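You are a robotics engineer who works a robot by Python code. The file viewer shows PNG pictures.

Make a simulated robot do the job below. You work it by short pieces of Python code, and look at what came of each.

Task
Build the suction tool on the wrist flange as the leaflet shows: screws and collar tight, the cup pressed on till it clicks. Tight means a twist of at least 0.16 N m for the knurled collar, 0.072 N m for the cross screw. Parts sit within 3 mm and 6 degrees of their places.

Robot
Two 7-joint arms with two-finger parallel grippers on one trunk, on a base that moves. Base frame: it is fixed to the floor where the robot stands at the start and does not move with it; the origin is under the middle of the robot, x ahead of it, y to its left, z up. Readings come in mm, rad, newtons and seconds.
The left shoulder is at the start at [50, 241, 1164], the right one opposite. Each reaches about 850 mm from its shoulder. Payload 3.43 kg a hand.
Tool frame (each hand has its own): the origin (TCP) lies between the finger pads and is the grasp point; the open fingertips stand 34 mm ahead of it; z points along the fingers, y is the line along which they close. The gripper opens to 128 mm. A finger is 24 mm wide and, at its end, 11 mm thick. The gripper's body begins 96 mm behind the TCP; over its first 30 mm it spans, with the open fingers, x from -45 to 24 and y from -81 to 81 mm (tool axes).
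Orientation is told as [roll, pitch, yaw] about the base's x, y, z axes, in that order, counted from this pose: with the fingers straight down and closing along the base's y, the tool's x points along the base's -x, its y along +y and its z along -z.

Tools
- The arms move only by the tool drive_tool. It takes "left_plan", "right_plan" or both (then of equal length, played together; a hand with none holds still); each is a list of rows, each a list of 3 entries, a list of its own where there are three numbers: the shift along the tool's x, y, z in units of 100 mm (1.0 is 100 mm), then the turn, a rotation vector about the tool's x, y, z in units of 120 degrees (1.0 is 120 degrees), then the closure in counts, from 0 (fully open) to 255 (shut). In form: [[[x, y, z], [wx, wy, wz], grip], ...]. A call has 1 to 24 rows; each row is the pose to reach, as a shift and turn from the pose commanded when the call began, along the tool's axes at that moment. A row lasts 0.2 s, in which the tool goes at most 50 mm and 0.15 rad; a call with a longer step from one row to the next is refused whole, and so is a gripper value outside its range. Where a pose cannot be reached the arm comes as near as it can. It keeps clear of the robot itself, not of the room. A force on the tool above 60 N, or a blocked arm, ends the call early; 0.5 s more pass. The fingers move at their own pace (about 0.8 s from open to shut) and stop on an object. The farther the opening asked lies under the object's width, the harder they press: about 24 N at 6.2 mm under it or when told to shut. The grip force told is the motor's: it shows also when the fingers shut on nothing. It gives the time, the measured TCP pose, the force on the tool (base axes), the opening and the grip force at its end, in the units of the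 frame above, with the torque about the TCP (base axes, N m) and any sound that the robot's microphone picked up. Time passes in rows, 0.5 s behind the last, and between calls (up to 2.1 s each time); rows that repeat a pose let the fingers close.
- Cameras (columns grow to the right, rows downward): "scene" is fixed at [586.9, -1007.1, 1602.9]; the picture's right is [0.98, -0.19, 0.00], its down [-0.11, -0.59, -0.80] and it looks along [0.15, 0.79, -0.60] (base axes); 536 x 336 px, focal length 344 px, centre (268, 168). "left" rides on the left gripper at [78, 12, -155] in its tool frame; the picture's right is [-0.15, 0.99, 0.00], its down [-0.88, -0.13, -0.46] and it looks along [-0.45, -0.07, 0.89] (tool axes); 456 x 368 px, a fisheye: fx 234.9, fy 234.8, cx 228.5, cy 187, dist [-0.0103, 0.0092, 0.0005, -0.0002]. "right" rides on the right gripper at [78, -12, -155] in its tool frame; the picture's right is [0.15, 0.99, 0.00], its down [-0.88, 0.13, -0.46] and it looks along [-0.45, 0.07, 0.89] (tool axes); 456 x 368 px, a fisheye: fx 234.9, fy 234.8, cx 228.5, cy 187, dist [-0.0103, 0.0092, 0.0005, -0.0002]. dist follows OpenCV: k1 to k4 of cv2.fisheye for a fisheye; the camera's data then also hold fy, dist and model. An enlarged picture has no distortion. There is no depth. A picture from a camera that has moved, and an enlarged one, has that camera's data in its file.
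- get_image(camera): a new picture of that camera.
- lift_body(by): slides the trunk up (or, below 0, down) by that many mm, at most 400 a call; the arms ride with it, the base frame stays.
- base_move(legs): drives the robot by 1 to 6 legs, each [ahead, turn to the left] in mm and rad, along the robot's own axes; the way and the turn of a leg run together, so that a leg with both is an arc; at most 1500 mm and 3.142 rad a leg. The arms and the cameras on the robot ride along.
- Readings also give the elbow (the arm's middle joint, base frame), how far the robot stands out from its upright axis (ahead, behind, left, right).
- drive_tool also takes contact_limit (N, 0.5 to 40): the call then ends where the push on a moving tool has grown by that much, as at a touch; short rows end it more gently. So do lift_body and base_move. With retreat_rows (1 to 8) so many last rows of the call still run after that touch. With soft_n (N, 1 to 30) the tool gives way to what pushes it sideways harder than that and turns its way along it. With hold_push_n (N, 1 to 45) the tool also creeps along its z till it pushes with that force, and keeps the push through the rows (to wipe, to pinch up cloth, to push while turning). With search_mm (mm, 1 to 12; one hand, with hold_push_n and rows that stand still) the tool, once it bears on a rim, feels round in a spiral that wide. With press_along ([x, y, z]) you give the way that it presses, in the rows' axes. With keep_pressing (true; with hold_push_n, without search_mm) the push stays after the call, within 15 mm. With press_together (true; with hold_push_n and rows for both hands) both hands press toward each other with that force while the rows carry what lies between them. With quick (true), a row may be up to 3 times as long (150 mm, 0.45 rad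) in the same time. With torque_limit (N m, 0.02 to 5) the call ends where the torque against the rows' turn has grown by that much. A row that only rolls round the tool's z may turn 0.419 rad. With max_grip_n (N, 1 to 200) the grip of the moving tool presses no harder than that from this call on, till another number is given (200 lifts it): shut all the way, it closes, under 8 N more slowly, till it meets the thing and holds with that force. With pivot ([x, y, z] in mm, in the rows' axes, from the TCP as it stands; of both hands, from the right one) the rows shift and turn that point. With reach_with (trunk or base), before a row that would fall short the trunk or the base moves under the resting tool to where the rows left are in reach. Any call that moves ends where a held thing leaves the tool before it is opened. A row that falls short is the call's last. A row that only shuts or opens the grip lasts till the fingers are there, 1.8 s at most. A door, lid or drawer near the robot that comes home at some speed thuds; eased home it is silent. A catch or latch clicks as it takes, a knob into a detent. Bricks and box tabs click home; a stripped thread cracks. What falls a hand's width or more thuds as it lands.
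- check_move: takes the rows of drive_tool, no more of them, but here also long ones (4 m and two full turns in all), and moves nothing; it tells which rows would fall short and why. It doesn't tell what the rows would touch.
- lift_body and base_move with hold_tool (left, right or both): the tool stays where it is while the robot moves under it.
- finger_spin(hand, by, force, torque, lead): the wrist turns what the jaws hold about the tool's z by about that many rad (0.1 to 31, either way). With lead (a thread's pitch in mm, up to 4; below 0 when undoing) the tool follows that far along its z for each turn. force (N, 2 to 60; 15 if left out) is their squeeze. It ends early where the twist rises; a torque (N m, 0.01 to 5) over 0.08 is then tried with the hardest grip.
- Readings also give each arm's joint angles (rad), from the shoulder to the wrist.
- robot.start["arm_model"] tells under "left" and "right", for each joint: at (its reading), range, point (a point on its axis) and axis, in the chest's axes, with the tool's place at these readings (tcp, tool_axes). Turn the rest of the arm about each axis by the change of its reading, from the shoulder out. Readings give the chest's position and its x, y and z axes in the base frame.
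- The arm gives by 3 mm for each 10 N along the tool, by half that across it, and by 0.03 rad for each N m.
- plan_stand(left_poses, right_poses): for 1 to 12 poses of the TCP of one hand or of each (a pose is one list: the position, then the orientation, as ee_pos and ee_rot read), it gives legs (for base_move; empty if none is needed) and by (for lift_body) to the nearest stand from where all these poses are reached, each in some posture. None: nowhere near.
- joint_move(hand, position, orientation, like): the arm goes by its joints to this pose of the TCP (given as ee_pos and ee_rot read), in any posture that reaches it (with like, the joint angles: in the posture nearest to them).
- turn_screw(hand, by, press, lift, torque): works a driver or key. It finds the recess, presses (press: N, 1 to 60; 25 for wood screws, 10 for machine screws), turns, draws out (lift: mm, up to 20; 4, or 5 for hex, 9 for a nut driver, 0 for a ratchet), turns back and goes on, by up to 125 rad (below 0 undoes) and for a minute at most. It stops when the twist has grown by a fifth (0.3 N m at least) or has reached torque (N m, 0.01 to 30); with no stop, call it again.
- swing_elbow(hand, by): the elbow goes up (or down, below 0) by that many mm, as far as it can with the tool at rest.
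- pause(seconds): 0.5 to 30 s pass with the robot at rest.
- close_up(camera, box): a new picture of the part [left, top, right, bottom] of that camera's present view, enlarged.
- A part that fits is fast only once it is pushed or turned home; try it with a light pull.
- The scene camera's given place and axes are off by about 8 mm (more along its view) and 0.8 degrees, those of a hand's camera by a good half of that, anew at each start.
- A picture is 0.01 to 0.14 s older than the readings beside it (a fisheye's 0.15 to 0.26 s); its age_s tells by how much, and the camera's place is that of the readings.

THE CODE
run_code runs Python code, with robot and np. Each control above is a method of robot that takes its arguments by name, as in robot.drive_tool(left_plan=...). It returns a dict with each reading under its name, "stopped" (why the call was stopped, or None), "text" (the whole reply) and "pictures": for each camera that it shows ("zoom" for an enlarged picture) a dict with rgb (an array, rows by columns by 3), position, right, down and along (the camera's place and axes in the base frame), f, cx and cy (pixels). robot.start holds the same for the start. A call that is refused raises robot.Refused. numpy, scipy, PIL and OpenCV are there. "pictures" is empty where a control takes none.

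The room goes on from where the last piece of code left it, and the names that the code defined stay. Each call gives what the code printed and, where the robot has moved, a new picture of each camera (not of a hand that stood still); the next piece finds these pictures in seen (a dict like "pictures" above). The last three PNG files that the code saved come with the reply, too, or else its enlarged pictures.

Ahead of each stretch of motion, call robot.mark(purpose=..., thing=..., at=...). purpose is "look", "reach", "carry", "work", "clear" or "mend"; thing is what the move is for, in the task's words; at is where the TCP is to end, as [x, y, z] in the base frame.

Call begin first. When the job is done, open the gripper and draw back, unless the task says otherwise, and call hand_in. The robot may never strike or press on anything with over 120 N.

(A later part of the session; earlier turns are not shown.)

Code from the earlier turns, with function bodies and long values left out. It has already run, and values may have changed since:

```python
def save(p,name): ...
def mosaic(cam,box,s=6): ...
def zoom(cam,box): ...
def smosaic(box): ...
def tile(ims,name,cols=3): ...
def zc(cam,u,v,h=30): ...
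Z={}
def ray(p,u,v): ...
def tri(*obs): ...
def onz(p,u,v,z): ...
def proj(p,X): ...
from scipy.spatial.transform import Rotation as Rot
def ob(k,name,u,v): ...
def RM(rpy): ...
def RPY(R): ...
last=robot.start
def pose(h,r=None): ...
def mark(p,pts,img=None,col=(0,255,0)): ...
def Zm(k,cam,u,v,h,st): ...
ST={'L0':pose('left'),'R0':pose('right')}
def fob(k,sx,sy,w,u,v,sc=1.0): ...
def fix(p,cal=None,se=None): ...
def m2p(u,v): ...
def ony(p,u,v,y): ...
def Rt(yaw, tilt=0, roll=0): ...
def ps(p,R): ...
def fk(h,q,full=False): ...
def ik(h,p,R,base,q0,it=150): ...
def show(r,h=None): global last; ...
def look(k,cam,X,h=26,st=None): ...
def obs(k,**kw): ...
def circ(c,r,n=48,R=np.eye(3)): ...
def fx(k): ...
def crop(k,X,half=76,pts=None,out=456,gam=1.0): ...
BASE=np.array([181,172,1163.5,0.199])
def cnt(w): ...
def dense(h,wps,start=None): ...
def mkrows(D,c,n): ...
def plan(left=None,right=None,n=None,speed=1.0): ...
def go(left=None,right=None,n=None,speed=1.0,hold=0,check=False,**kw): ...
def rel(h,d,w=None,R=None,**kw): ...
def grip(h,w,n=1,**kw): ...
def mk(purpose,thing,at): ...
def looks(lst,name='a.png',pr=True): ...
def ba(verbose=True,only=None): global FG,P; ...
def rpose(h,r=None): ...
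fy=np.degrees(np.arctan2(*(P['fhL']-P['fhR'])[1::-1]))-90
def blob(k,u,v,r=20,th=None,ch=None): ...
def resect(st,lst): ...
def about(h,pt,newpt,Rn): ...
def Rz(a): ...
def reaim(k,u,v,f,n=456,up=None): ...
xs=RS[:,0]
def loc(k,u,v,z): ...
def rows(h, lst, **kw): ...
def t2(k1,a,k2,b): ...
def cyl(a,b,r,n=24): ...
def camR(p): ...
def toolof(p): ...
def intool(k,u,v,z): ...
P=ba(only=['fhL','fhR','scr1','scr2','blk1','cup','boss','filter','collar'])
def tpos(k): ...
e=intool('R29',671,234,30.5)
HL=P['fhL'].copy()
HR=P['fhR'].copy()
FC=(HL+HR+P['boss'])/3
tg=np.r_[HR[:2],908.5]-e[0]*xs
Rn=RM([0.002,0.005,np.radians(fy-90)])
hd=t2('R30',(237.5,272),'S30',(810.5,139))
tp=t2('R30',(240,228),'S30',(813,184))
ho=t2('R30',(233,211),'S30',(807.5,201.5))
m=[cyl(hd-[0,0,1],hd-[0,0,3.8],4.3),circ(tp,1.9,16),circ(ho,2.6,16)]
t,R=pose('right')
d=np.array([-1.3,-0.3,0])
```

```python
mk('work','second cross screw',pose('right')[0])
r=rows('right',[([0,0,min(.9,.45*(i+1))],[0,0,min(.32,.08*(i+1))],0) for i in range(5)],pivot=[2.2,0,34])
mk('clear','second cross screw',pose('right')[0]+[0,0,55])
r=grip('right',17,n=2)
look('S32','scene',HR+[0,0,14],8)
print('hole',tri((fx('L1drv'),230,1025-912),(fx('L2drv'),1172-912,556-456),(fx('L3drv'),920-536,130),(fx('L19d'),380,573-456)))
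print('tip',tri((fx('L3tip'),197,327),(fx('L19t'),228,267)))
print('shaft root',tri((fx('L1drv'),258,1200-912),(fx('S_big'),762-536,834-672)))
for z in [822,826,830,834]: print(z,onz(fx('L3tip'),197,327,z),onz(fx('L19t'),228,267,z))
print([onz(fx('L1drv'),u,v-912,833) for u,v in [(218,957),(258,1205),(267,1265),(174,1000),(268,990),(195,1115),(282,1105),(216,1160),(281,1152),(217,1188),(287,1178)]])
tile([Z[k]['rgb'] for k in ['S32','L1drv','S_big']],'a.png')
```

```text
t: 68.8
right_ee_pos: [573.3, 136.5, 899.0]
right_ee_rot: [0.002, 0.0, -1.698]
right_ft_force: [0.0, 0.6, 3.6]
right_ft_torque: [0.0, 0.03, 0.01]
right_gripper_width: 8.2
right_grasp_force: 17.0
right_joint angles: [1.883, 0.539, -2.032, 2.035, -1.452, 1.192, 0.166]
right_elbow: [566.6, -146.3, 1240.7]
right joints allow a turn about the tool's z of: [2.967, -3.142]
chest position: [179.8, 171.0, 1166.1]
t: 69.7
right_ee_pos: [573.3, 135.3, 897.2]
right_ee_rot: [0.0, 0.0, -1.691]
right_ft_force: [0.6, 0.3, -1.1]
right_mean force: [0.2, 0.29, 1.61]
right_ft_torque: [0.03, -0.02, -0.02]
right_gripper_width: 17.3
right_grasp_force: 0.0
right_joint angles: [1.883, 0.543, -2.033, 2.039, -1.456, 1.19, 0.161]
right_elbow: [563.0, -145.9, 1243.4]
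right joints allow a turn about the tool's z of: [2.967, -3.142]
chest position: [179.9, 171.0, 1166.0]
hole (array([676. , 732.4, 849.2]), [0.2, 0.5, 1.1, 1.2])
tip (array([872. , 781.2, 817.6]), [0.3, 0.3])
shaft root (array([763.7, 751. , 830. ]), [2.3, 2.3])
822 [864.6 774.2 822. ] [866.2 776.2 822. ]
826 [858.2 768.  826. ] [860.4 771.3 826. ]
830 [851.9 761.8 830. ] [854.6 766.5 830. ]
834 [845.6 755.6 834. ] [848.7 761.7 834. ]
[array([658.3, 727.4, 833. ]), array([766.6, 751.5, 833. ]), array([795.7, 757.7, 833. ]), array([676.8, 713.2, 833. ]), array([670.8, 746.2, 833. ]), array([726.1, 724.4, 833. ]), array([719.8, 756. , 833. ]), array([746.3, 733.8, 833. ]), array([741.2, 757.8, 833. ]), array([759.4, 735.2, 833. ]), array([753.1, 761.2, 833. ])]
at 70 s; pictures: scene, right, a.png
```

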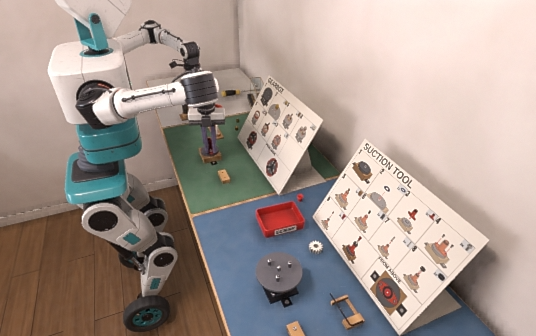

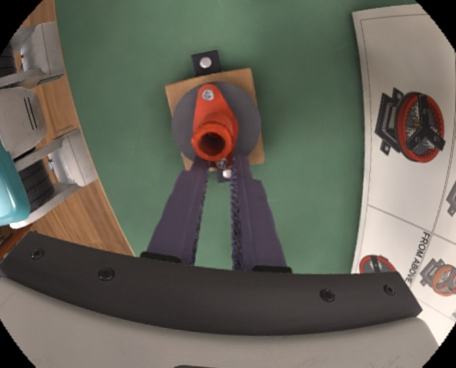

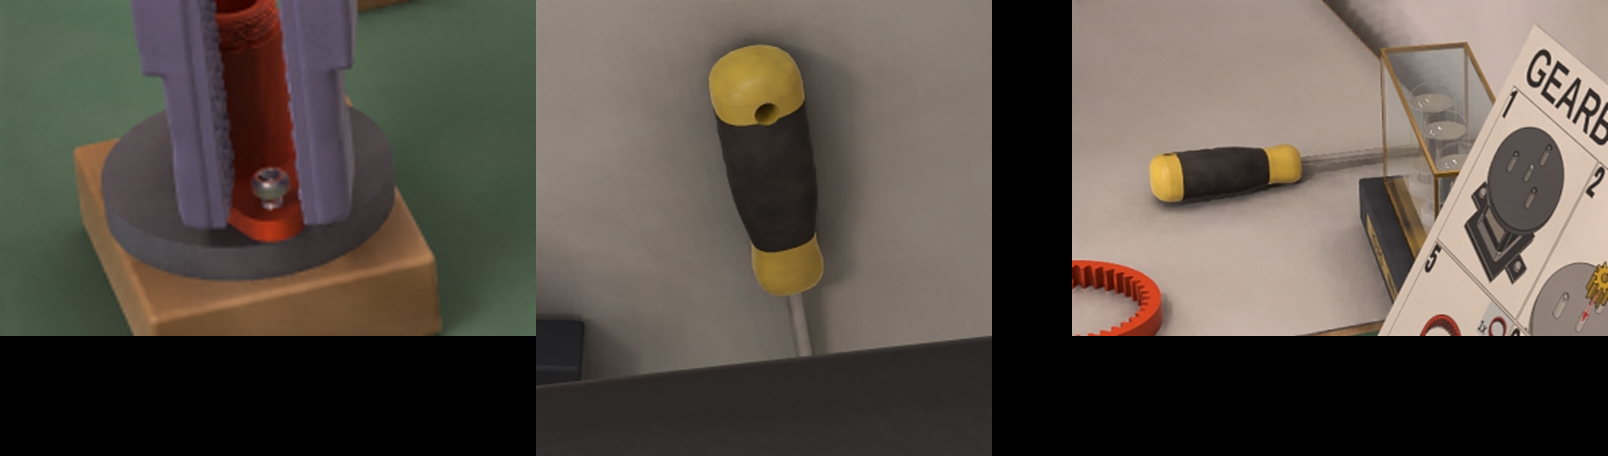

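```python
DY=12.8;dd=np.array([np.cos(np.radians(DY)),np.sin(np.radians(DY)),-0.04]);dd/=np.linalg.norm(dd)
butt=np.array([658.3,727.2,835.]);G=butt+90*dd;print(G)
RLg=Rt(DY,20);TLg=G-RLg[:,2]*25;print(TLg,'lowest',(TLg+RLg@[12,0,34]))
qg,e,m,el=ik('left',TLg,RLg,BASE,last['left_joint angles']);print(qg,e,m,el)
def Dframe(psi,dip): return Rot.from_euler('yz',np.radians([dip,psi])).as_matrix()
D0=Dframe(DY,2.3)
for pos in ([520,220,1050],[500,280,1040]):
  for psi in [55,70,85,100]:
    for dip in [45,65,90]:
        D=Dframe(psi,dip);RL=D@D0.T@RLg;TL=np.array(pos)-RL[:,2]*25
        qm=ik('left',(TL+TLg)/2+[0,0,50],Rot.from_matrix([RL,RLg]).mean().as_matrix(),BASE,qg,60)[0]
        ql,e1,m1,el1=ik('left',TL,RL,BASE,qm,80)
        RR=np.stack([D[:,2],-D[:,1],D[:,0]],1);TR=np.array(pos)-D[:,0]*62
        qr,e2,m2,el2=ik('right',TR,RR,BASE,last['right_joint angles'],80)
        print(pos,psi,dip,'L',ql.round(2),round(e1),round(m1,2),'R',qr.round(2),round(e2),round(m2,2))
```

```text
[745.993 747.123 831.403]
[737.655 745.229 854.895] lowest [737.999 745.307 818.841]
[ 1.426  0.778 -1.613  0.827  1.563 -1.047  0.084] 0.03200009891803364 0.792401512603539 [ 369.723  663.644 1128.744]
[520, 220, 1050] 55 45 L [ 1.85  0.37 -1.5   1.71  2.19 -1.49  2.13] 0 0.52 R [ 2.29  0.89 -1.68  2.49 -1.69  1.    1.22] 73 0.02
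[520, 220, 1050] 55 65 L [ 1.78  0.48 -1.61  1.62  2.47 -1.38  1.85] 0 0.39 R [ 2.32  0.63 -1.66  2.29 -1.22  1.17  0.92] 0 0.22
[520, 220, 1050] 55 90 L [ 1.3   0.49 -1.21  1.49  2.47 -1.54  1.8 ] 0 0.39 R [ 2.26  0.3  -1.71  1.8  -0.91  1.51  0.67] 0 0.49
[520, 220, 1050] 70 45 L [ 1.83  0.44 -1.46  1.82  2.11 -1.42  2.44] 0 0.57 R [ 2.19  1.04 -1.7   2.49 -1.51  0.86  0.65] 36 0.02
[520, 220, 1050] 70 65 L [ 1.73  0.61 -1.52  1.82  2.33 -1.23  2.16] 0 0.53 R [ 2.25  0.7  -1.65  2.26 -1.16  1.15  0.55] 0 0.26
[520, 220, 1050] 70 90 L [ 1.3   0.7  -1.26  1.75  2.47 -1.22  1.92] 0 0.39 R [ 2.24  0.31 -1.68  1.8  -0.93  1.53  0.42] 0 0.48
[520, 220, 1050] 85 45 L [ 2.08  0.49 -1.72  1.92  2.22 -1.16  2.63] 0 0.37 R [ 2.06  1.1  -1.68  2.42 -1.21  0.84  0.05] 0 0.09
[520, 220, 1050] 85 65 L [ 1.71  0.72 -1.47  2.    2.17 -1.07  2.5 ] 0 0.5 R [ 2.18  0.74 -1.63  2.18 -1.08  1.17  0.17] 0 0.33
[520, 220, 1050] 85 90 L [ 1.41  0.89 -1.43  2.01  2.47 -0.86  2.02] 0 0.39 R [ 2.22  0.31 -1.66  1.8  -0.95  1.55  0.17] 0 0.46
[520, 220, 1050] 100 45 L [ 2.49  0.39 -2.12  2.02  2.51 -0.82  2.68] 0 0.33 R [ 1.95  1.05 -1.63  2.24 -0.95  0.94 -0.44] 0 0.28
[520, 220, 1050] 100 65 L [ 2.24  0.73 -2.02  2.18  2.34 -0.63  2.63] 0 0.33 R [ 2.11  0.73 -1.61  2.09 -0.99  1.22 -0.2 ] 0 0.43
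[520, 220, 1050] 100 90 L [ 1.48  1.03 -1.53  2.25  2.24 -0.53  2.34] 0 0.26 R [ 2.2   0.31 -1.64  1.8  -0.96  1.56 -0.08] 0 0.44
[500, 280, 1040] 55 45 L [ 1.85  0.58 -1.52  1.86  2.2  -1.5   2.07] 0 0.51 R [ 2.24  0.52 -1.64  2.49 -1.85  1.07  1.53] 34 0.02
[500, 280, 1040] 55 65 L [ 1.79  0.67 -1.64  1.74  2.47 -1.43  1.79] 0 0.39 R [ 2.3   0.39 -1.64  2.2  -1.28  1.14  1.08] 0 0.31
[500, 280, 1040] 55 90 L [ 1.24  0.65 -1.16  1.57  2.49 -1.62  1.76] 0 0.38 R [ 2.22  0.11 -1.68  1.68 -0.93  1.49  0.74] 0 0.51
[500, 280, 1040] 70 45 L [ 1.82  0.65 -1.48  1.96  2.13 -1.44  2.37] 0 0.56 R [ 2.15  0.73 -1.68  2.49 -1.74  0.86  1.01] 19 0.02
[500, 280, 1040] 70 65 L [ 1.74  0.81 -1.56  1.91  2.37 -1.27  2.06] 0 0.49 R [ 2.22  0.47 -1.63  2.18 -1.24  1.11  0.72] 0 0.33
[500, 280, 1040] 70 90 L [ 1.2   0.86 -1.16  1.8   2.48 -1.34  1.86] 0 0.38 R [ 2.2   0.11 -1.65  1.68 -0.95  1.51  0.49] 0 0.5
[500, 280, 1040] 85 45 L [ 1.94  0.71 -1.59  2.06  2.12 -1.29  2.62] 0 0.38 R [ 2.04  0.84 -1.67  2.41 -1.45  0.76  0.38] 0 0.1
[500, 280, 1040] 85 65 L [ 1.69  0.93 -1.47  2.09  2.22 -1.13  2.37] 0 0.43 R [ 2.14  0.52 -1.61  2.13 -1.16  1.11  0.33] 0 0.39
[500, 280, 1040] 85 90 L [ 1.23  1.07 -1.24  2.04  2.48 -1.02  1.95] 0 0.38 R [ 2.18  0.11 -1.63  1.68 -0.97  1.53  0.24] 0 0.48
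[500, 280, 1040] 100 45 L [ 2.5   0.61 -2.17  2.15  2.42 -0.88  2.64] 0 0.36 R [ 1.91  0.85 -1.61  2.24 -1.12  0.82 -0.21] 0 0.27
[500, 280, 1040] 100 65 L [ 1.95  1.02 -1.73  2.26  2.15 -0.89  2.65] 0 0.25 R [ 2.07  0.53 -1.59  2.04 -1.06  1.15 -0.04] 0 0.48
[500, 280, 1040] 100 90 L [ 1.41  1.25 -1.49  2.27  2.43 -0.67  2.07] 0 0.24 R [ 2.16  0.11 -1.61  1.68 -0.99  1.54 -0.01] 0 0.46
at 70 s; pictures: none, as the robot has not moved
```

```python
mk('reach','screwdriver for the cross screws',TLg)
r=go(left=[([650,640,965],Rt(5,12),45),(TLg-RLg[:,2]*45,RLg,45)],hold=2)
looks([('L33t','left',[860,772,825],10),('L33','left',butt+80*dd,80),('L33h','left',butt+55*dd,56)],pr=False)
look('S33','scene',butt+80*dd,20);save(Z['S33'],'b.png')
```

```text
t: 72.6
left_ee_pos: [723.5, 742.3, 897.2]
left_ee_rot: [0.0, -0.348, 0.222]
left_ft_force: [0.4, 0.1, 0.5]
left_mean force: [0.27, 0.67, -0.25]
left_ft_torque: [0.07, 0.01, 0.03]
left_gripper_width: 44.4
left_grasp_force: 0.1
left_joint angles: [1.518, 0.867, -1.632, 0.986, 1.546, -1.124, 0.154]
left_elbow: [349.7, 680.0, 1150.2]
left joints allow a turn about the tool's z of: [3.142, -2.793]
chest position: [180.0, 171.8, 1163.8]
at 73 s; pictures: scene, left, a.png, b.png
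```

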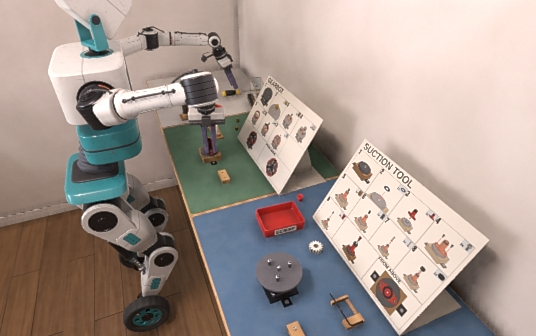

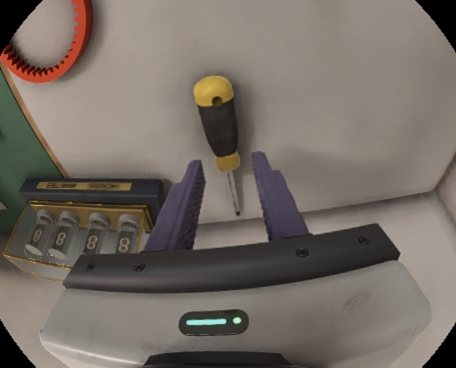

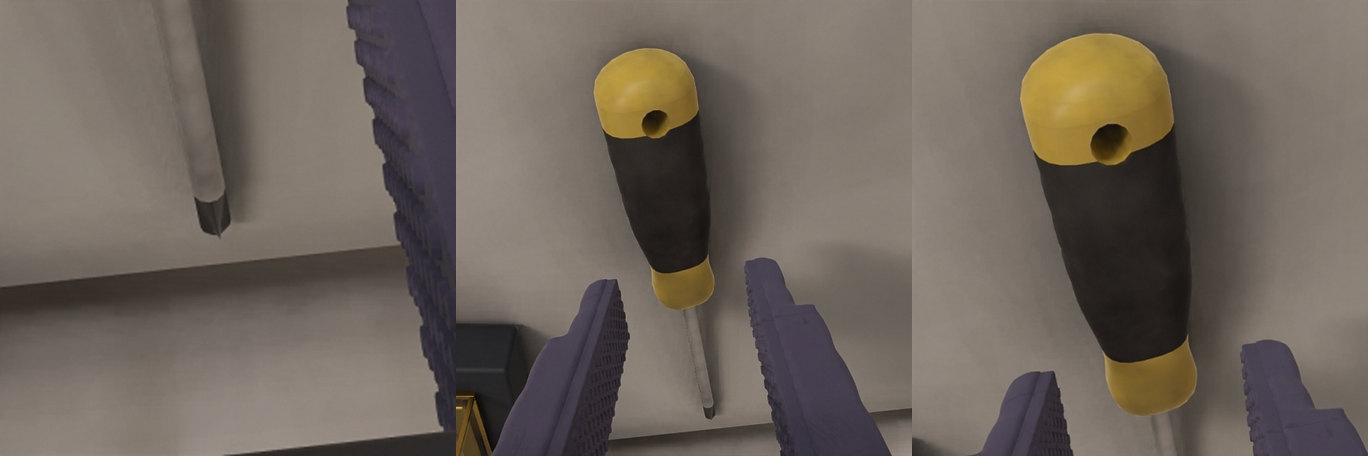

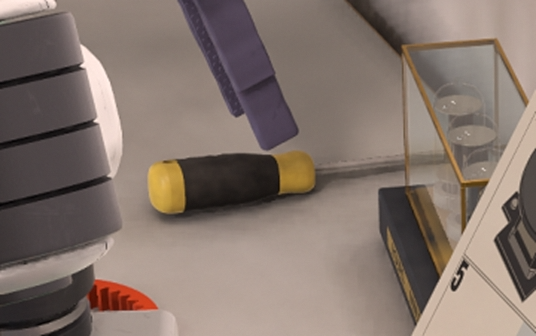

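```python
tipw,e=tri((fx('L3tip'),197,327),(fx('L19t'),228,267),(fx('L33t'),217,232));print(tipw,e)
print('hole',tri((fx('L1drv'),230,1025-912),(fx('L2drv'),1172-912,556-456),(fx('L33h'),1110-912,143),(fx('L3drv'),920-536,130)))
prof=[(3,10),(10,15.8),(18,16.6),(35,16.3),(55,16),(70,14.6),(85,11.9),(92,12.3),(100,13.3),(105,11),(115,3.1),(150,3.1),(197,3.1),(207,2.8)]
def drv(b,d,n=20):
    x=np.cross(d,[0.3,1,0.01]);x/=np.linalg.norm(x);R=np.stack([x,np.cross(d,x),d],1)
    return [circ(b+s*d,r_,n,R) for s,r_ in prof]
dd=(tipw-butt)/np.linalg.norm(tipw-butt);print(dd,np.linalg.norm(tipw-butt),np.degrees(np.arctan2(dd[1],dd[0])))
tile([crop('L33t',(215,215),50),crop('L33',(228,228),228,drv(butt,dd)),crop('L1drv',(228,228),228,drv(butt,dd)),crop('S33',(290,180),170,drv(butt,dd)),crop('L19d',(330,228),170,drv(butt,dd)),crop('L2drv',(228,200),170,drv(butt,dd))],'a.png')
```

```text
[860.3 770.4 825.7] [1.1, 0.9, 0.7]
hole (array([675.7, 731.1, 849.7]), [1.0, 1.0, 1.6, 0.9])
[ 0.977  0.209 -0.045] 206.77700549142304 12.071510210754687
at 73 s; pictures: a.png
```

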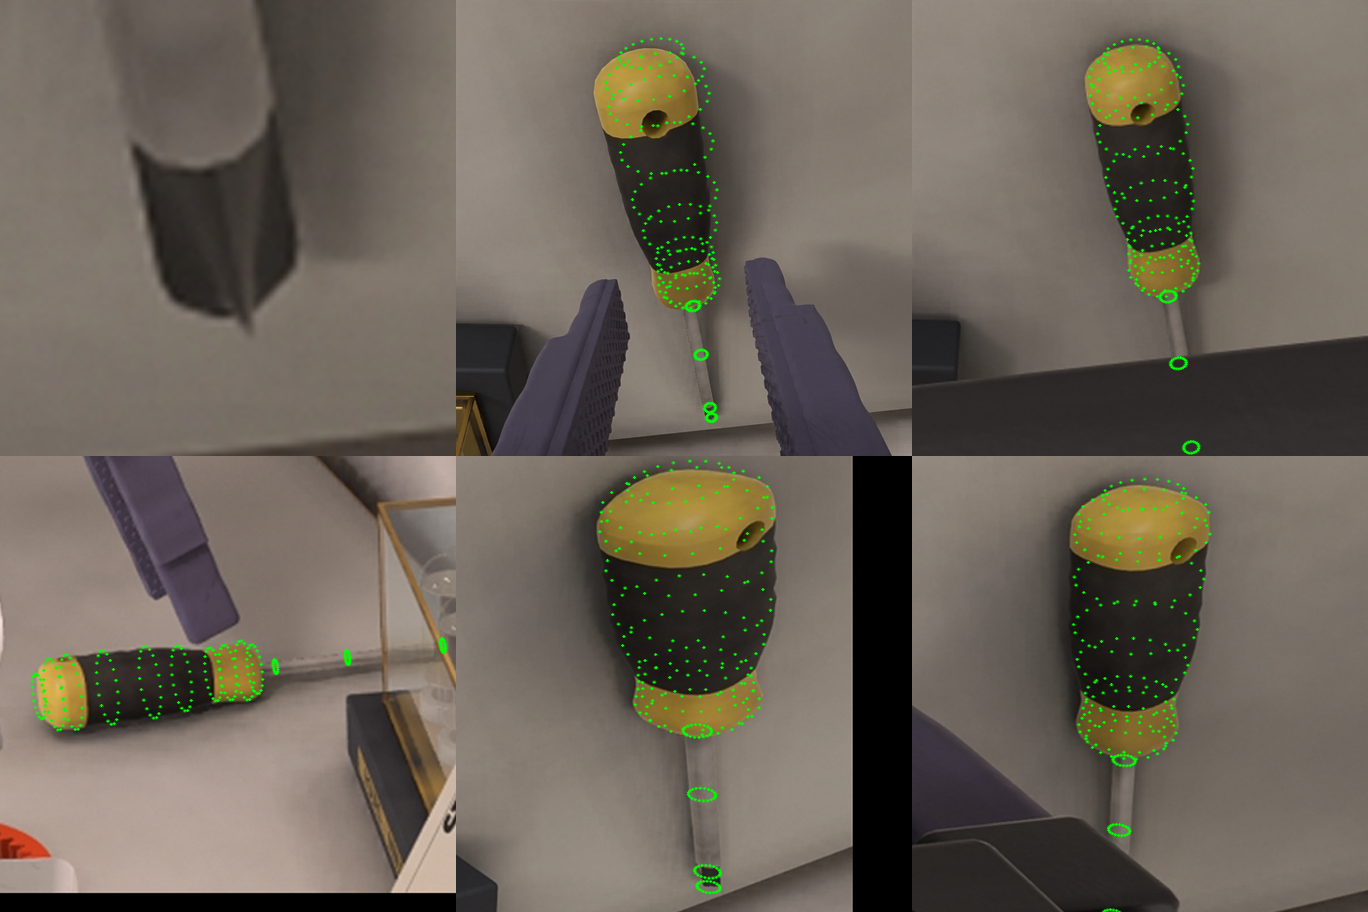

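```python
a=loc('L33',646,93,834.3);b=loc('L33',683.5,281,830.7);c_=loc('L33t',217,232,825.7);print(a,b,c_)
dl=(c_-a)/np.linalg.norm(c_-a);DY=np.degrees(np.arctan2(dl[1],dl[0]));print(DY,(b-a)@dl)
G=b-5*dl;RLg=Rt(DY,20);TLg=G-RLg[:,2]*27.3;print(G,TLg)
r=go(left=[(TLg,RLg)],n=6,hold=1)
r=grip('left',0,n=3,max_grip_n=200)
DRV_HOME=pose('left')
looks([('L34','left',butt+80*dd,80)],pr=False);look('S34','scene',butt+80*dd,20)
tile([Z[k]['rgb'] for k in ['L34','S34']],'a.png')
```

```text
[674.  726.9 834.3] [755.7 745.9 830.7] [861.5 770.3 825.7]
13.032550666956594 83.95725419203407
[750.834 744.774 830.923] [741.737 742.668 856.577]
t: 74.1
left_ee_pos: [740.9, 742.4, 858.3]
left_ee_rot: [-0.005, -0.353, 0.231]
left_ft_force: [-0.1, 0.2, -0.3]
left_ft_torque: [0.02, 0.0, 0.04]
left_gripper_width: 44.4
left_grasp_force: 0.1
left_joint angles: [1.429, 0.771, -1.609, 0.826, 1.56, -1.049, 0.094]
left_elbow: [370.4, 663.6, 1128.7]
left joints allow a turn about the tool's z of: [2.967, -2.793]
chest position: [179.9, 171.9, 1163.8]
t: 75.3
left_ee_pos: [740.6, 742.9, 858.0]
left_ee_rot: [-0.004, -0.355, 0.232]
left_ft_force: [-0.4, 1.1, 0.6]
left_mean force: [-0.03, 0.73, 0.46]
left_ft_torque: [0.02, -0.01, 0.01]
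left_gripper_width: 26.5
left_grasp_force: 24.3
left_joint angles: [1.429, 0.773, -1.609, 0.827, 1.559, -1.049, 0.096]
left_elbow: [370.4, 663.6, 1128.7]
left joints allow a turn about the tool's z of: [2.967, -2.793]
chest position: [179.9, 171.9, 1163.8]
at 75 s; pictures: scene, left, a.png
```

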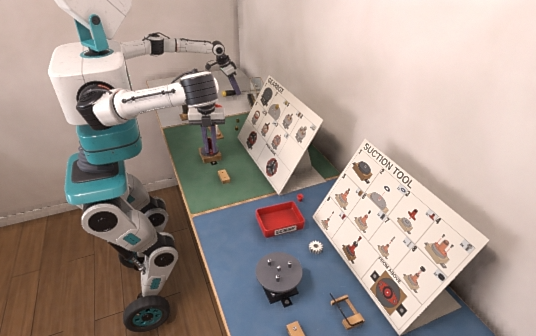

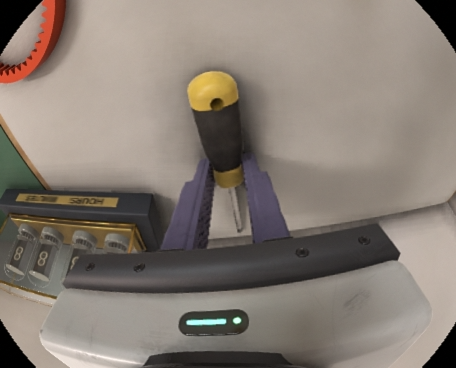

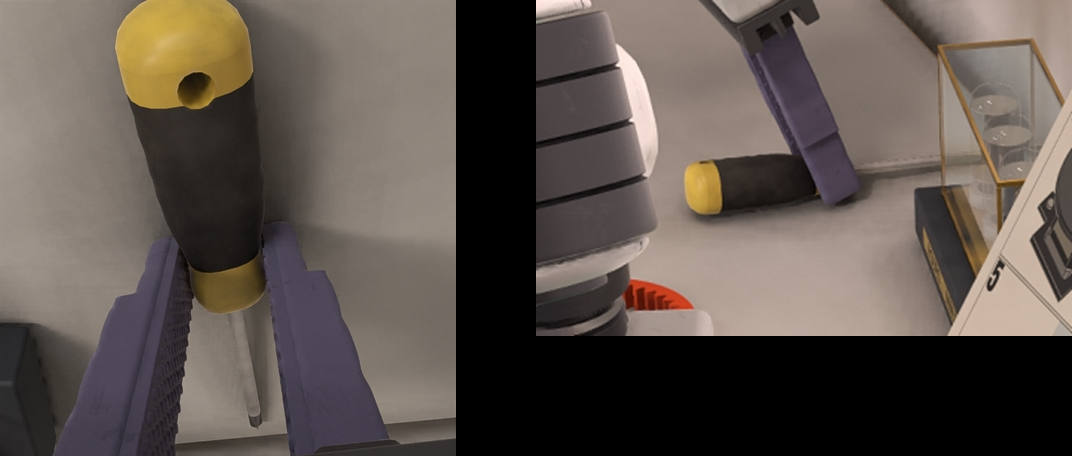

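```python
HP=np.array([515,235,1055.]);psi=78
D=Dframe(psi,90);RLh=D@Dframe(DY,2.6).T@RLg;TLh=HP-RLh[:,2]*29
mk('carry','screwdriver for the cross screws',TLh)
t,R=pose('left')
r=go(left=[(t+[-6,-2,30],None)],n=5,hold=2)
Zm('L35','left',228,160,80,'L35');ST['L35']=pose('left');look('S35','scene',butt+80*dd+[0,0,20],20)
tile([Z[k]['rgb'] for k in ['L35','S35']],'a.png')
```

```text
t: 76.8
left_ee_pos: [733.5, 740.8, 887.4]
left_ee_rot: [-0.005, -0.352, 0.233]
left_ft_force: [-0.7, 0.7, -1.6]
left_mean force: [0.05, 0.23, -0.6]
left_ft_torque: [-0.01, 0.0, 0.01]
left_gripper_width: 26.5
left_grasp_force: 24.2
left_joint angles: [1.48, 0.822, -1.599, 0.915, 1.538, -1.108, 0.136]
left_elbow: [361.3, 672.4, 1142.6]
left joints allow a turn about the tool's z of: [3.142, -2.793]
chest position: [180.0, 172.0, 1163.8]
at 77 s; pictures: scene, left, a.png
```

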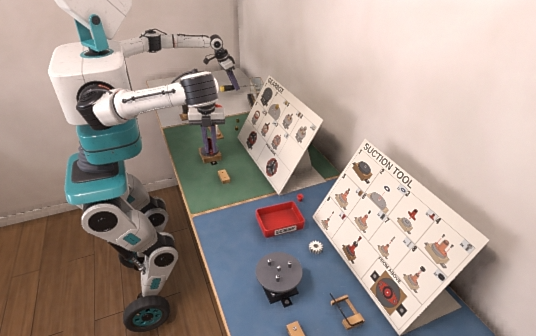

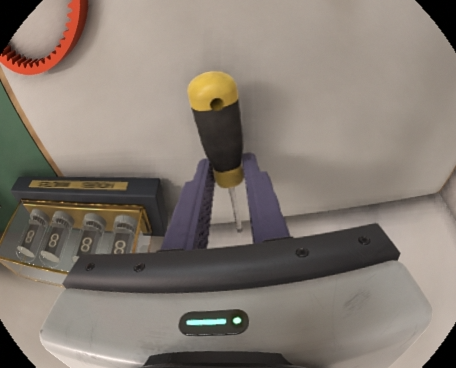

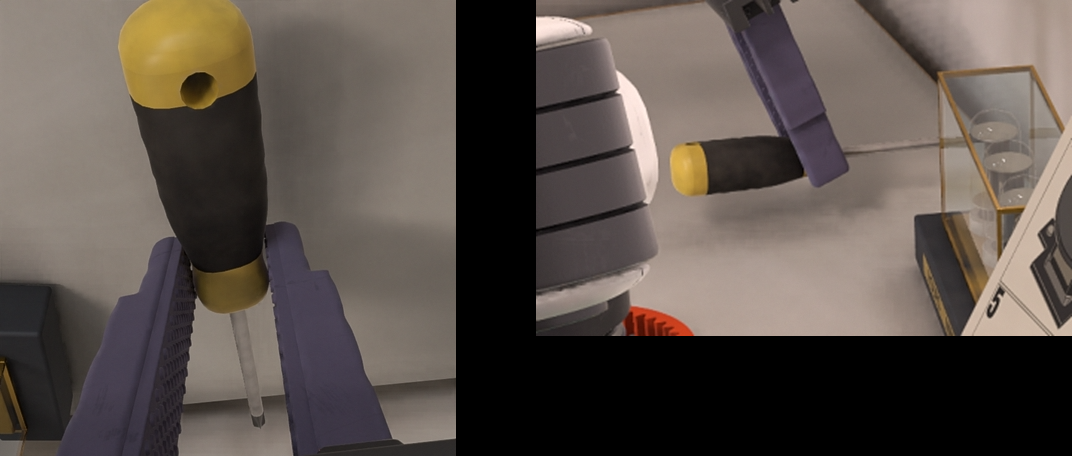

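```python
HP=np.array([515,235,1035.]);TLh=HP-RLh[:,2]*29
def slerp(A,B,s): return A@Rot.from_rotvec(s*Rot.from_matrix(A.T@B).as_rotvec()).as_matrix()
t,R=pose('left');tr,Rr_=pose('right')
wl=[([675,665,985],slerp(R,RLh,.2)),([565,430,1050],slerp(R,RLh,.7)),(TLh,RLh)]
RRh=Rt(psi-90)
wr=[(tr-3*xs+[0,0,25],None),(tr-6*xs+[0,0,60],None),([535,150,1120],Rt(-40),52),(HP+[-8,-35,155],RRh,52)]
go(left=wl,right=wr,speed=.85,check=True)
```

```text
19 rows every row is in reach
at 77 s; pictures: scene
```

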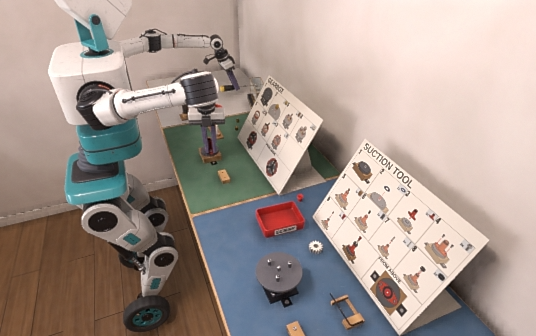

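```python
r=go(left=wl,right=wr,speed=.85,hold=2)
Zm('L36','left',228,150,95,'L36');ST['L36']=pose('left')
look('R36','right',HP+[0,0,20],80);look('S36','scene',HP+[0,0,10],30);look('R36f','right',FC+[0,0,15],24)
tile([Z[k]['rgb'] for k in ['L36','R36','R36f','S36']],'a.png')
```

```text
t: 81.1
left_ee_pos: [521.0, 259.6, 1045.6]
left_ee_rot: [0.007, 1.169, 1.368]
left_ft_force: [0.5, 0.3, -0.7]
left_mean force: [0.06, 0.24, -1.06]
left_ft_torque: [-0.01, -0.03, 0.01]
left_gripper_width: 26.5
left_grasp_force: 23.9
left_joint angles: [1.431, 0.867, -1.487, 1.892, 2.569, -1.018, 1.845]
left_elbow: [347.7, 679.0, 1137.2]
right_ee_pos: [506.7, 199.3, 1191.6]
right_ee_rot: [0.001, 0.001, -0.216]
right_ft_force: [0.7, 0.3, 0.1]
right_mean force: [-0.07, -0.21, 0.62]
right_ft_torque: [-0.04, 0.02, -0.01]
right_gripper_width: 51.6
right_grasp_force: 0.0
right_joint angles: [2.204, 0.333, -1.421, 1.709, -0.909, 1.806, -1.223]
right_elbow: [530.0, -87.4, 1345.3]
left joints allow a turn about the tool's z of: [5.236, -1.396]
right joints allow a turn about the tool's z of: [4.887, -1.92]
robot x, y, heading: [181.0, 174.5, 0.197]
chest position: [181.2, 169.8, 1164.8]
at 81 s; pictures: scene, right, left, a.png
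```

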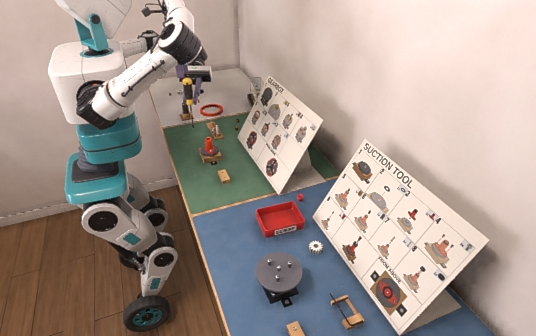

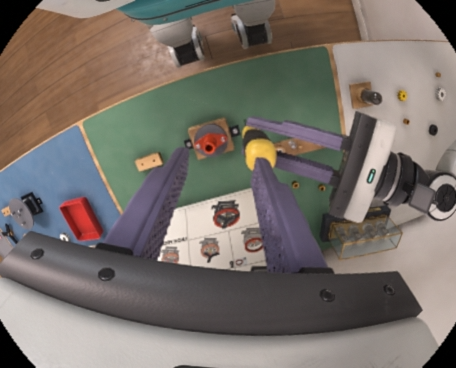

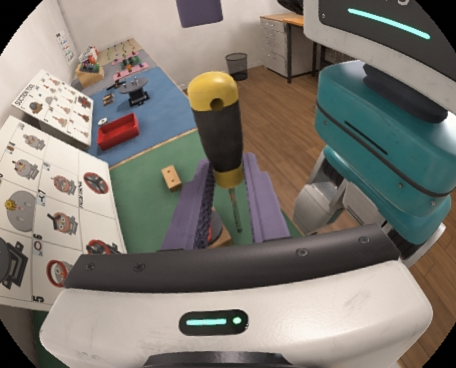

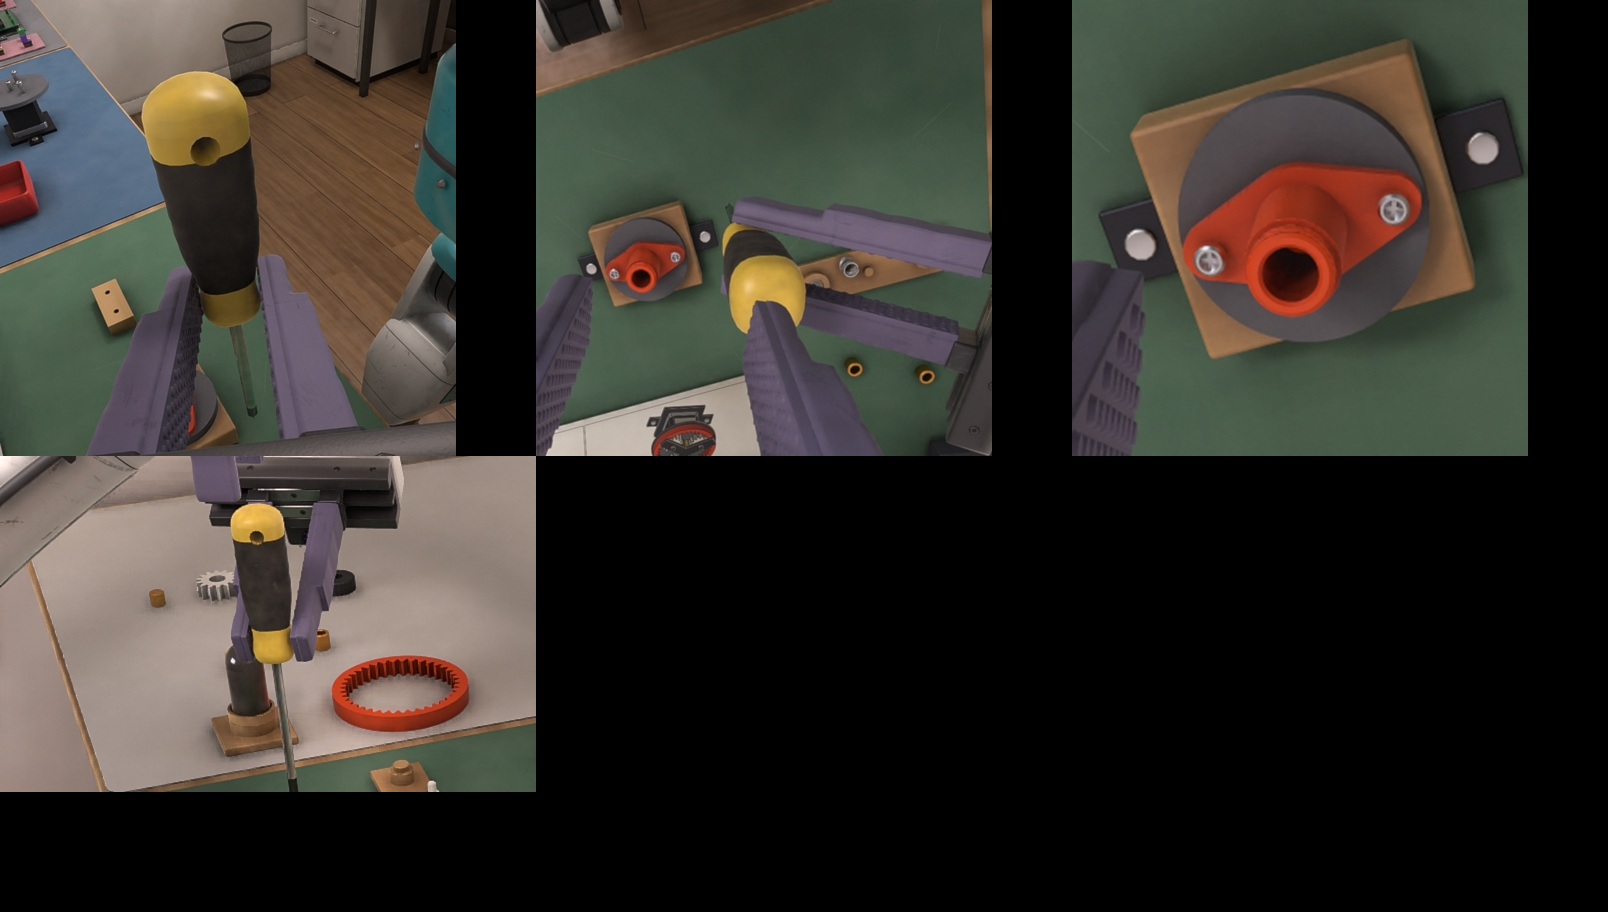

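```python
look('S36t','scene',HP+[0,0,-110],8);look('R36t','right',HP+[0,0,-110],14);look('L36t','left',HP+[0,0,-110],14)
resect(Z['R36f']['st'],[('R36f','boltR',1140-1072,243),('R36f','boltL',1482.5-1072,148),('R36','bush1',855-536,369.5),('R36','bush2',927-536,377)])
cap,e=tri((fx('L36'),196,120),(fx('R36'),767-536,293),(fx('S36'),257.5,529-456));print(cap,e)
tp,e=tri((fx('L36'),252.5,415),(fx('R36'),728.5-536,207));print(tp,e)
d2=(tp-cap)/np.linalg.norm(tp-cap);b2=tp-207*d2;print(d2,np.linalg.norm(tp-cap))
prof=[(5,10),(12,15.8),(19,16.6),(35,16.3),(55,16),(70,14.6),(85,11.9),(92,12.3),(100,13.3),(105,11),(115,3.1),(150,3.1),(197,3.1),(207,2.8)]
tile([crop('L36',(228,228),228,drv(b2,d2)),crop('R36',(228,258),90,drv(b2,d2)),crop('S36',(268,168),168,drv(b2,d2)),crop('L36t',(228,228),228,drv(b2,d2)),crop('R36t',(228,228),228,drv(b2,d2)),crop('S36t',(268,168),114,drv(b2,d2))],'a.png')
```

```text
R81.1 [-0.243  0.456 -0.011  0.001  0.001  0.002] [-0.3  1.3  0.8 -1.1  0.1 -0.4  0.  -0.9]
[ 516.1  237.1 1110.9] [0.8, 0.9, 0.6]
[516.3 235.  920. ] [0.1, 0.1]
[ 0.001 -0.011 -1.   ] 190.9116549611365
at 81 s; pictures: a.png
```

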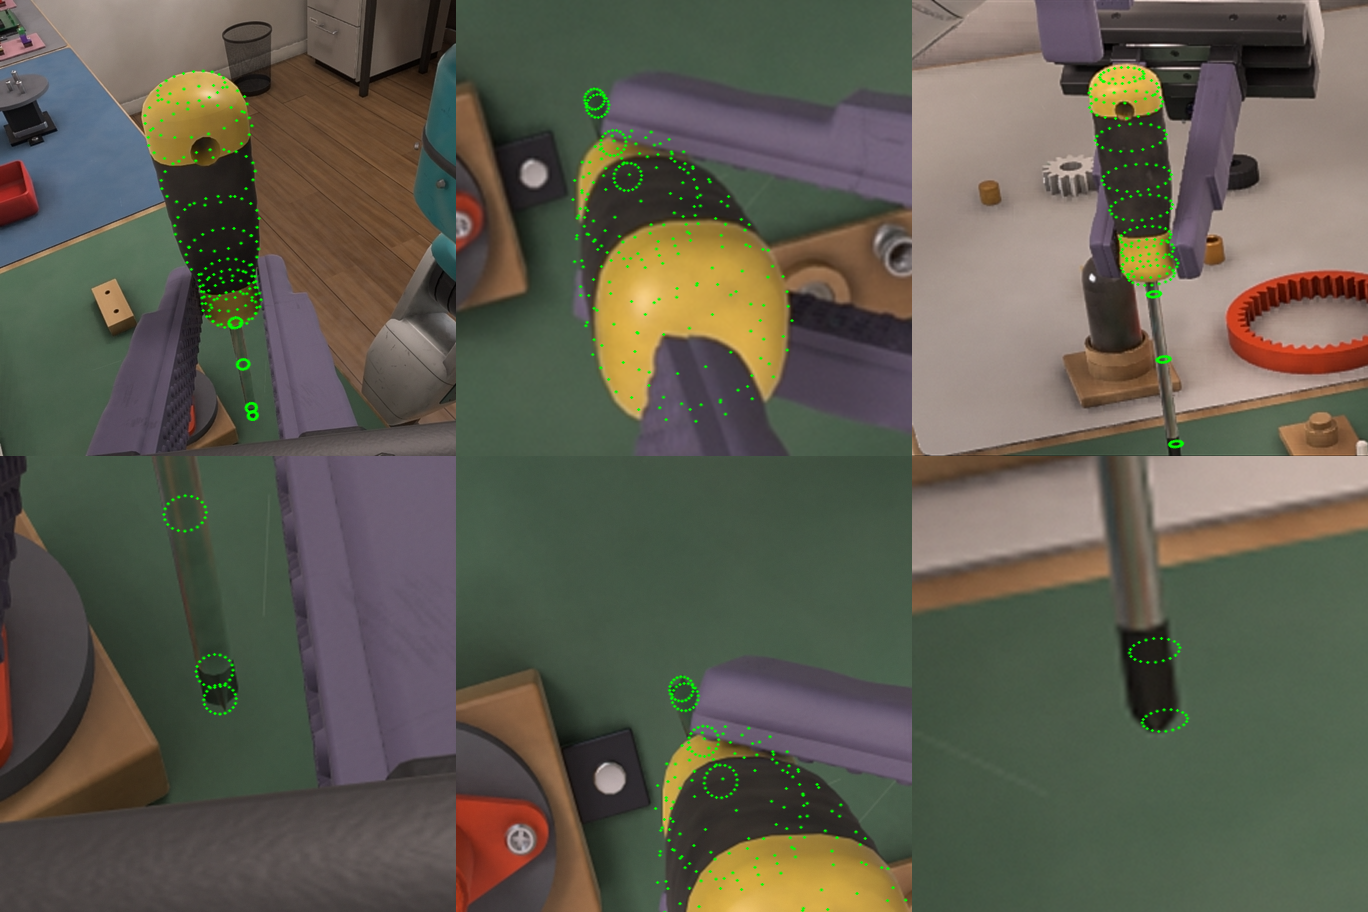

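```python
def align(R,z):
    v=np.cross(R[:,2],z);return Rot.from_rotvec(v).as_matrix()@R
RRg=align(RRh,d2);TRg=b2+29*d2
mk('reach','screwdriver for the cross screws',TRg)
r=go(right=[(TRg-d2*76,RRg),(TRg,RRg,46)],n=9,hold=2)
Zm('L37','left',222,100,70,'L37');ST['L37']=pose('left')
look('R37','right',b2+40*d2,80);look('S37','scene',b2+50*d2,24);look('R37t','right',b2+207*d2,14)
t,R=toolof(Z['R37']);ax=[np.array([t+R[:,2]*s for s in np.arange(-30,181,10)])]
tile([crop('L37',(228,228),228,ax),crop('R37',(228,228),228,drv(t-29*R[:,2],R[:,2])),crop('S37',(268,168),168,ax),crop('R37t',(228,228),120,ax)],'a.png')
```

```text
t: 83.4
right_ee_pos: [516.5, 237.6, 1096.1]
right_ee_rot: [-0.015, -0.007, -0.208]
right_ft_force: [0.3, -0.3, 0.3]
right_mean force: [-0.04, -0.17, -0.1]
right_ft_torque: [-0.01, -0.01, -0.02]
right_gripper_width: 47.4
right_grasp_force: 0.1
right_joint angles: [2.061, 0.244, -1.541, 1.784, -1.075, 1.627, -1.178]
right_elbow: [552.9, -54.1, 1309.4]
right joints allow a turn about the tool's z of: [5.061, -1.92]
chest position: [179.9, 171.1, 1164.9]
at 83 s; pictures: scene, right, a.png
```

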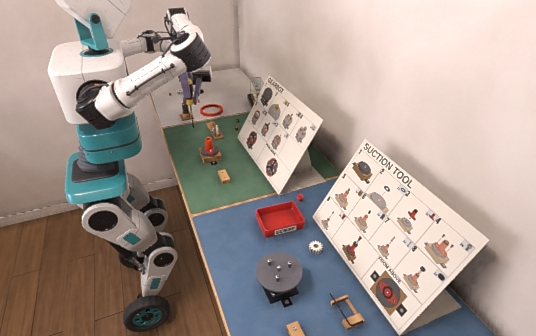

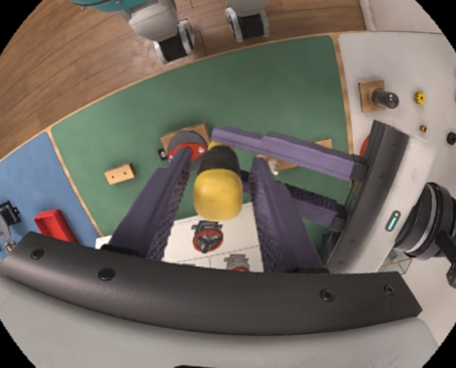

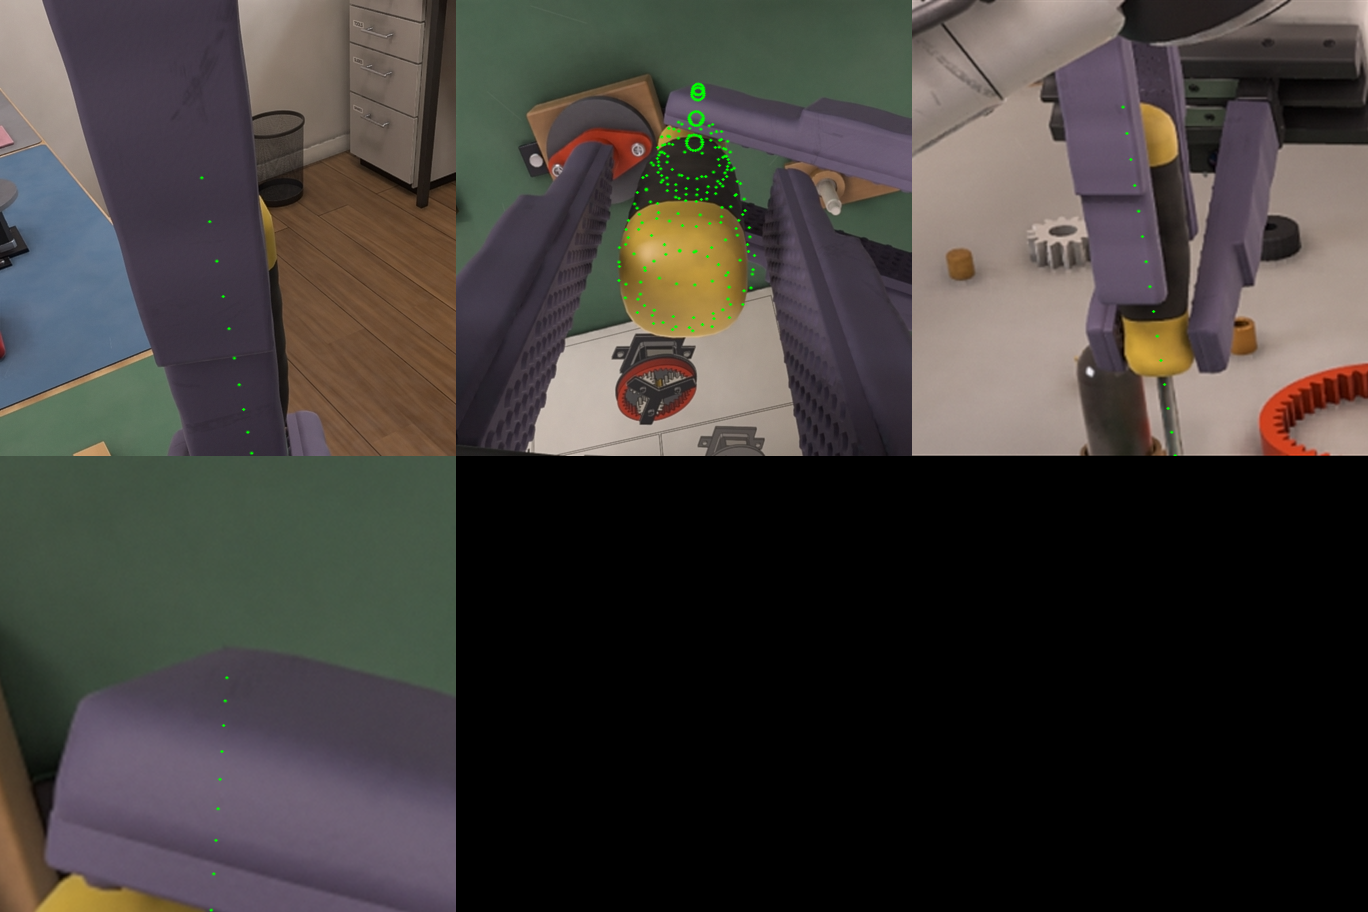

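```python
r=grip('right',0,n=3,max_grip_n=200)
HAND_L=pose('left');HAND_R=pose('right')
assert 28<r['right_gripper_width']<36
r=grip('left',46,n=2)
t,R=pose('left')
mk('clear','screwdriver for the cross screws',t+[22,135,-35])
r=go(left=[(t-R[:,2]*45,None),(t+[22,135,-35],None)],n=7,hold=1)
t,R=pose('right');X=t+R[:,2]*179
look('R38t','right',X,14);look('L38t','left',X,14);look('S38t','scene',X,8)
t,R=toolof(Z['R38t']);ax=[np.array([t+R[:,2]*s for s in np.arange(-30,181,10)])]
tile([crop('R38t',(228,228),228,ax),crop('L38t',(228,228),228,ax),crop('S38t',(228,228),228,ax)],'a.png')
```

```text
t: 84.6
right_ee_pos: [516.6, 237.4, 1096.1]
right_ee_rot: [-0.015, -0.007, -0.208]
right_ft_force: [0.2, -0.9, 0.5]
right_mean force: [-0.31, -0.07, 0.4]
right_ft_torque: [-0.06, 0.0, 0.05]
right_gripper_width: 28.6
right_grasp_force: 24.0
right_joint angles: [2.061, 0.244, -1.541, 1.784, -1.075, 1.627, -1.178]
right_elbow: [552.9, -54.1, 1309.4]
right joints allow a turn about the tool's z of: [5.061, -1.92]
chest position: [179.9, 171.1, 1164.9]
t: 85.6
left_ee_pos: [521.1, 260.0, 1045.4]
left_ee_rot: [0.006, 1.168, 1.362]
left_ft_force: [0.3, 0.3, 0.5]
left_mean force: [0.18, -0.06, -0.08]
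left_ft_torque: [0.0, -0.03, -0.03]
left_gripper_width: 45.4
left_grasp_force: 0.0
left_joint angles: [1.428, 0.867, -1.489, 1.892, 2.567, -1.018, 1.841]
left_elbow: [346.3, 679.4, 1137.1]
left joints allow a turn about the tool's z of: [5.236, -1.396]
chest position: [179.9, 171.1, 1164.9]
t: 87.3
left_ee_pos: [542.1, 395.9, 1008.3]
left_ee_rot: [0.007, 1.173, 1.363]
left_ft_force: [0.3, -0.1, 0.1]
left_ft_torque: [-0.04, -0.01, -0.01]
left_gripper_width: 45.4
left_grasp_force: 0.1
left_joint angles: [1.349, 1.023, -1.475, 1.604, 2.634, -1.381, 1.555]
left_elbow: [305.8, 702.3, 1130.0]
left joints allow a turn about the tool's z of: [4.887, -1.571]
chest position: [179.9, 171.1, 1165.1]
at 87 s; pictures: scene, right, left, a.png
```

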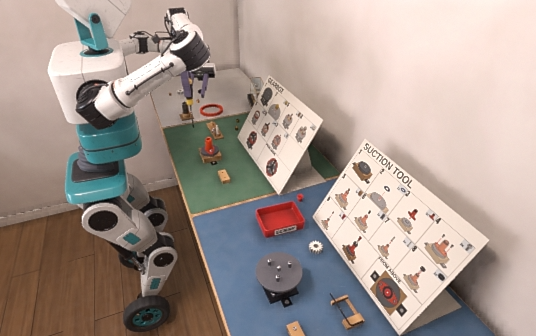

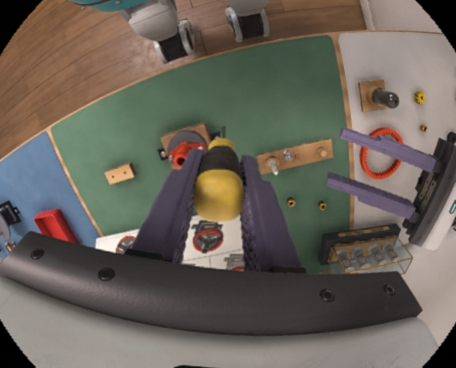

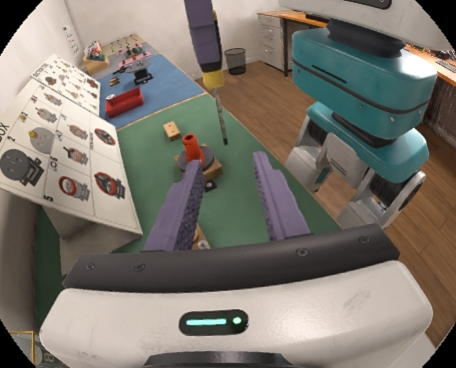

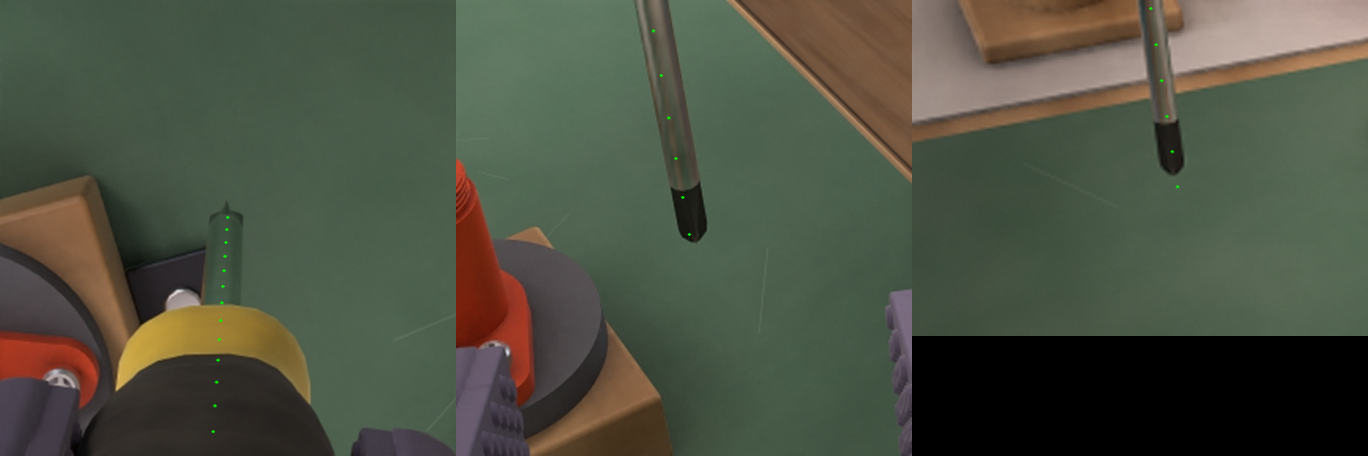

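```python
TIP=np.array([0.8,-0.3,179.])
Rn=Rt(-12)
tg=np.r_[HL[:2],874.5]-Rn@TIP
mk('carry','screwdriver to the first cross screw',tg)
r=go(right=[(tg+[-8,10,14],Rn),(tg,Rn)],n=7,hold=3)
def tiplook(n,X):
    look('R%d'%n,'right',X,14);look('L%d'%n,'left',X,14);look('S%d'%n,'scene',X,8)
    tile([Z[c+str(n)]['rgb'] for c in 'RL']+[Z['S%d'%n]['rgb'][:,:456]],'a.png')
tiplook(39,HL+[0,0,16])
```

```text
t: 89.4
right_ee_pos: [563.3, 191.2, 1053.4]
right_ee_rot: [0.002, 0.002, -0.208]
right_ft_force: [0.2, -0.1, 0.6]
right_mean force: [0.19, -0.26, -0.12]
right_ft_torque: [-0.01, -0.01, -0.03]
right_gripper_width: 28.6
right_grasp_force: 23.6
right_joint angles: [1.969, 0.424, -1.618, 1.859, -1.189, 1.578, -1.307]
right_elbow: [562.0, -109.7, 1278.3]
right joints allow a turn about the tool's z of: [5.061, -1.745]
chest position: [179.9, 171.1, 1165.1]
at 89 s; pictures: scene, right, a.png
```

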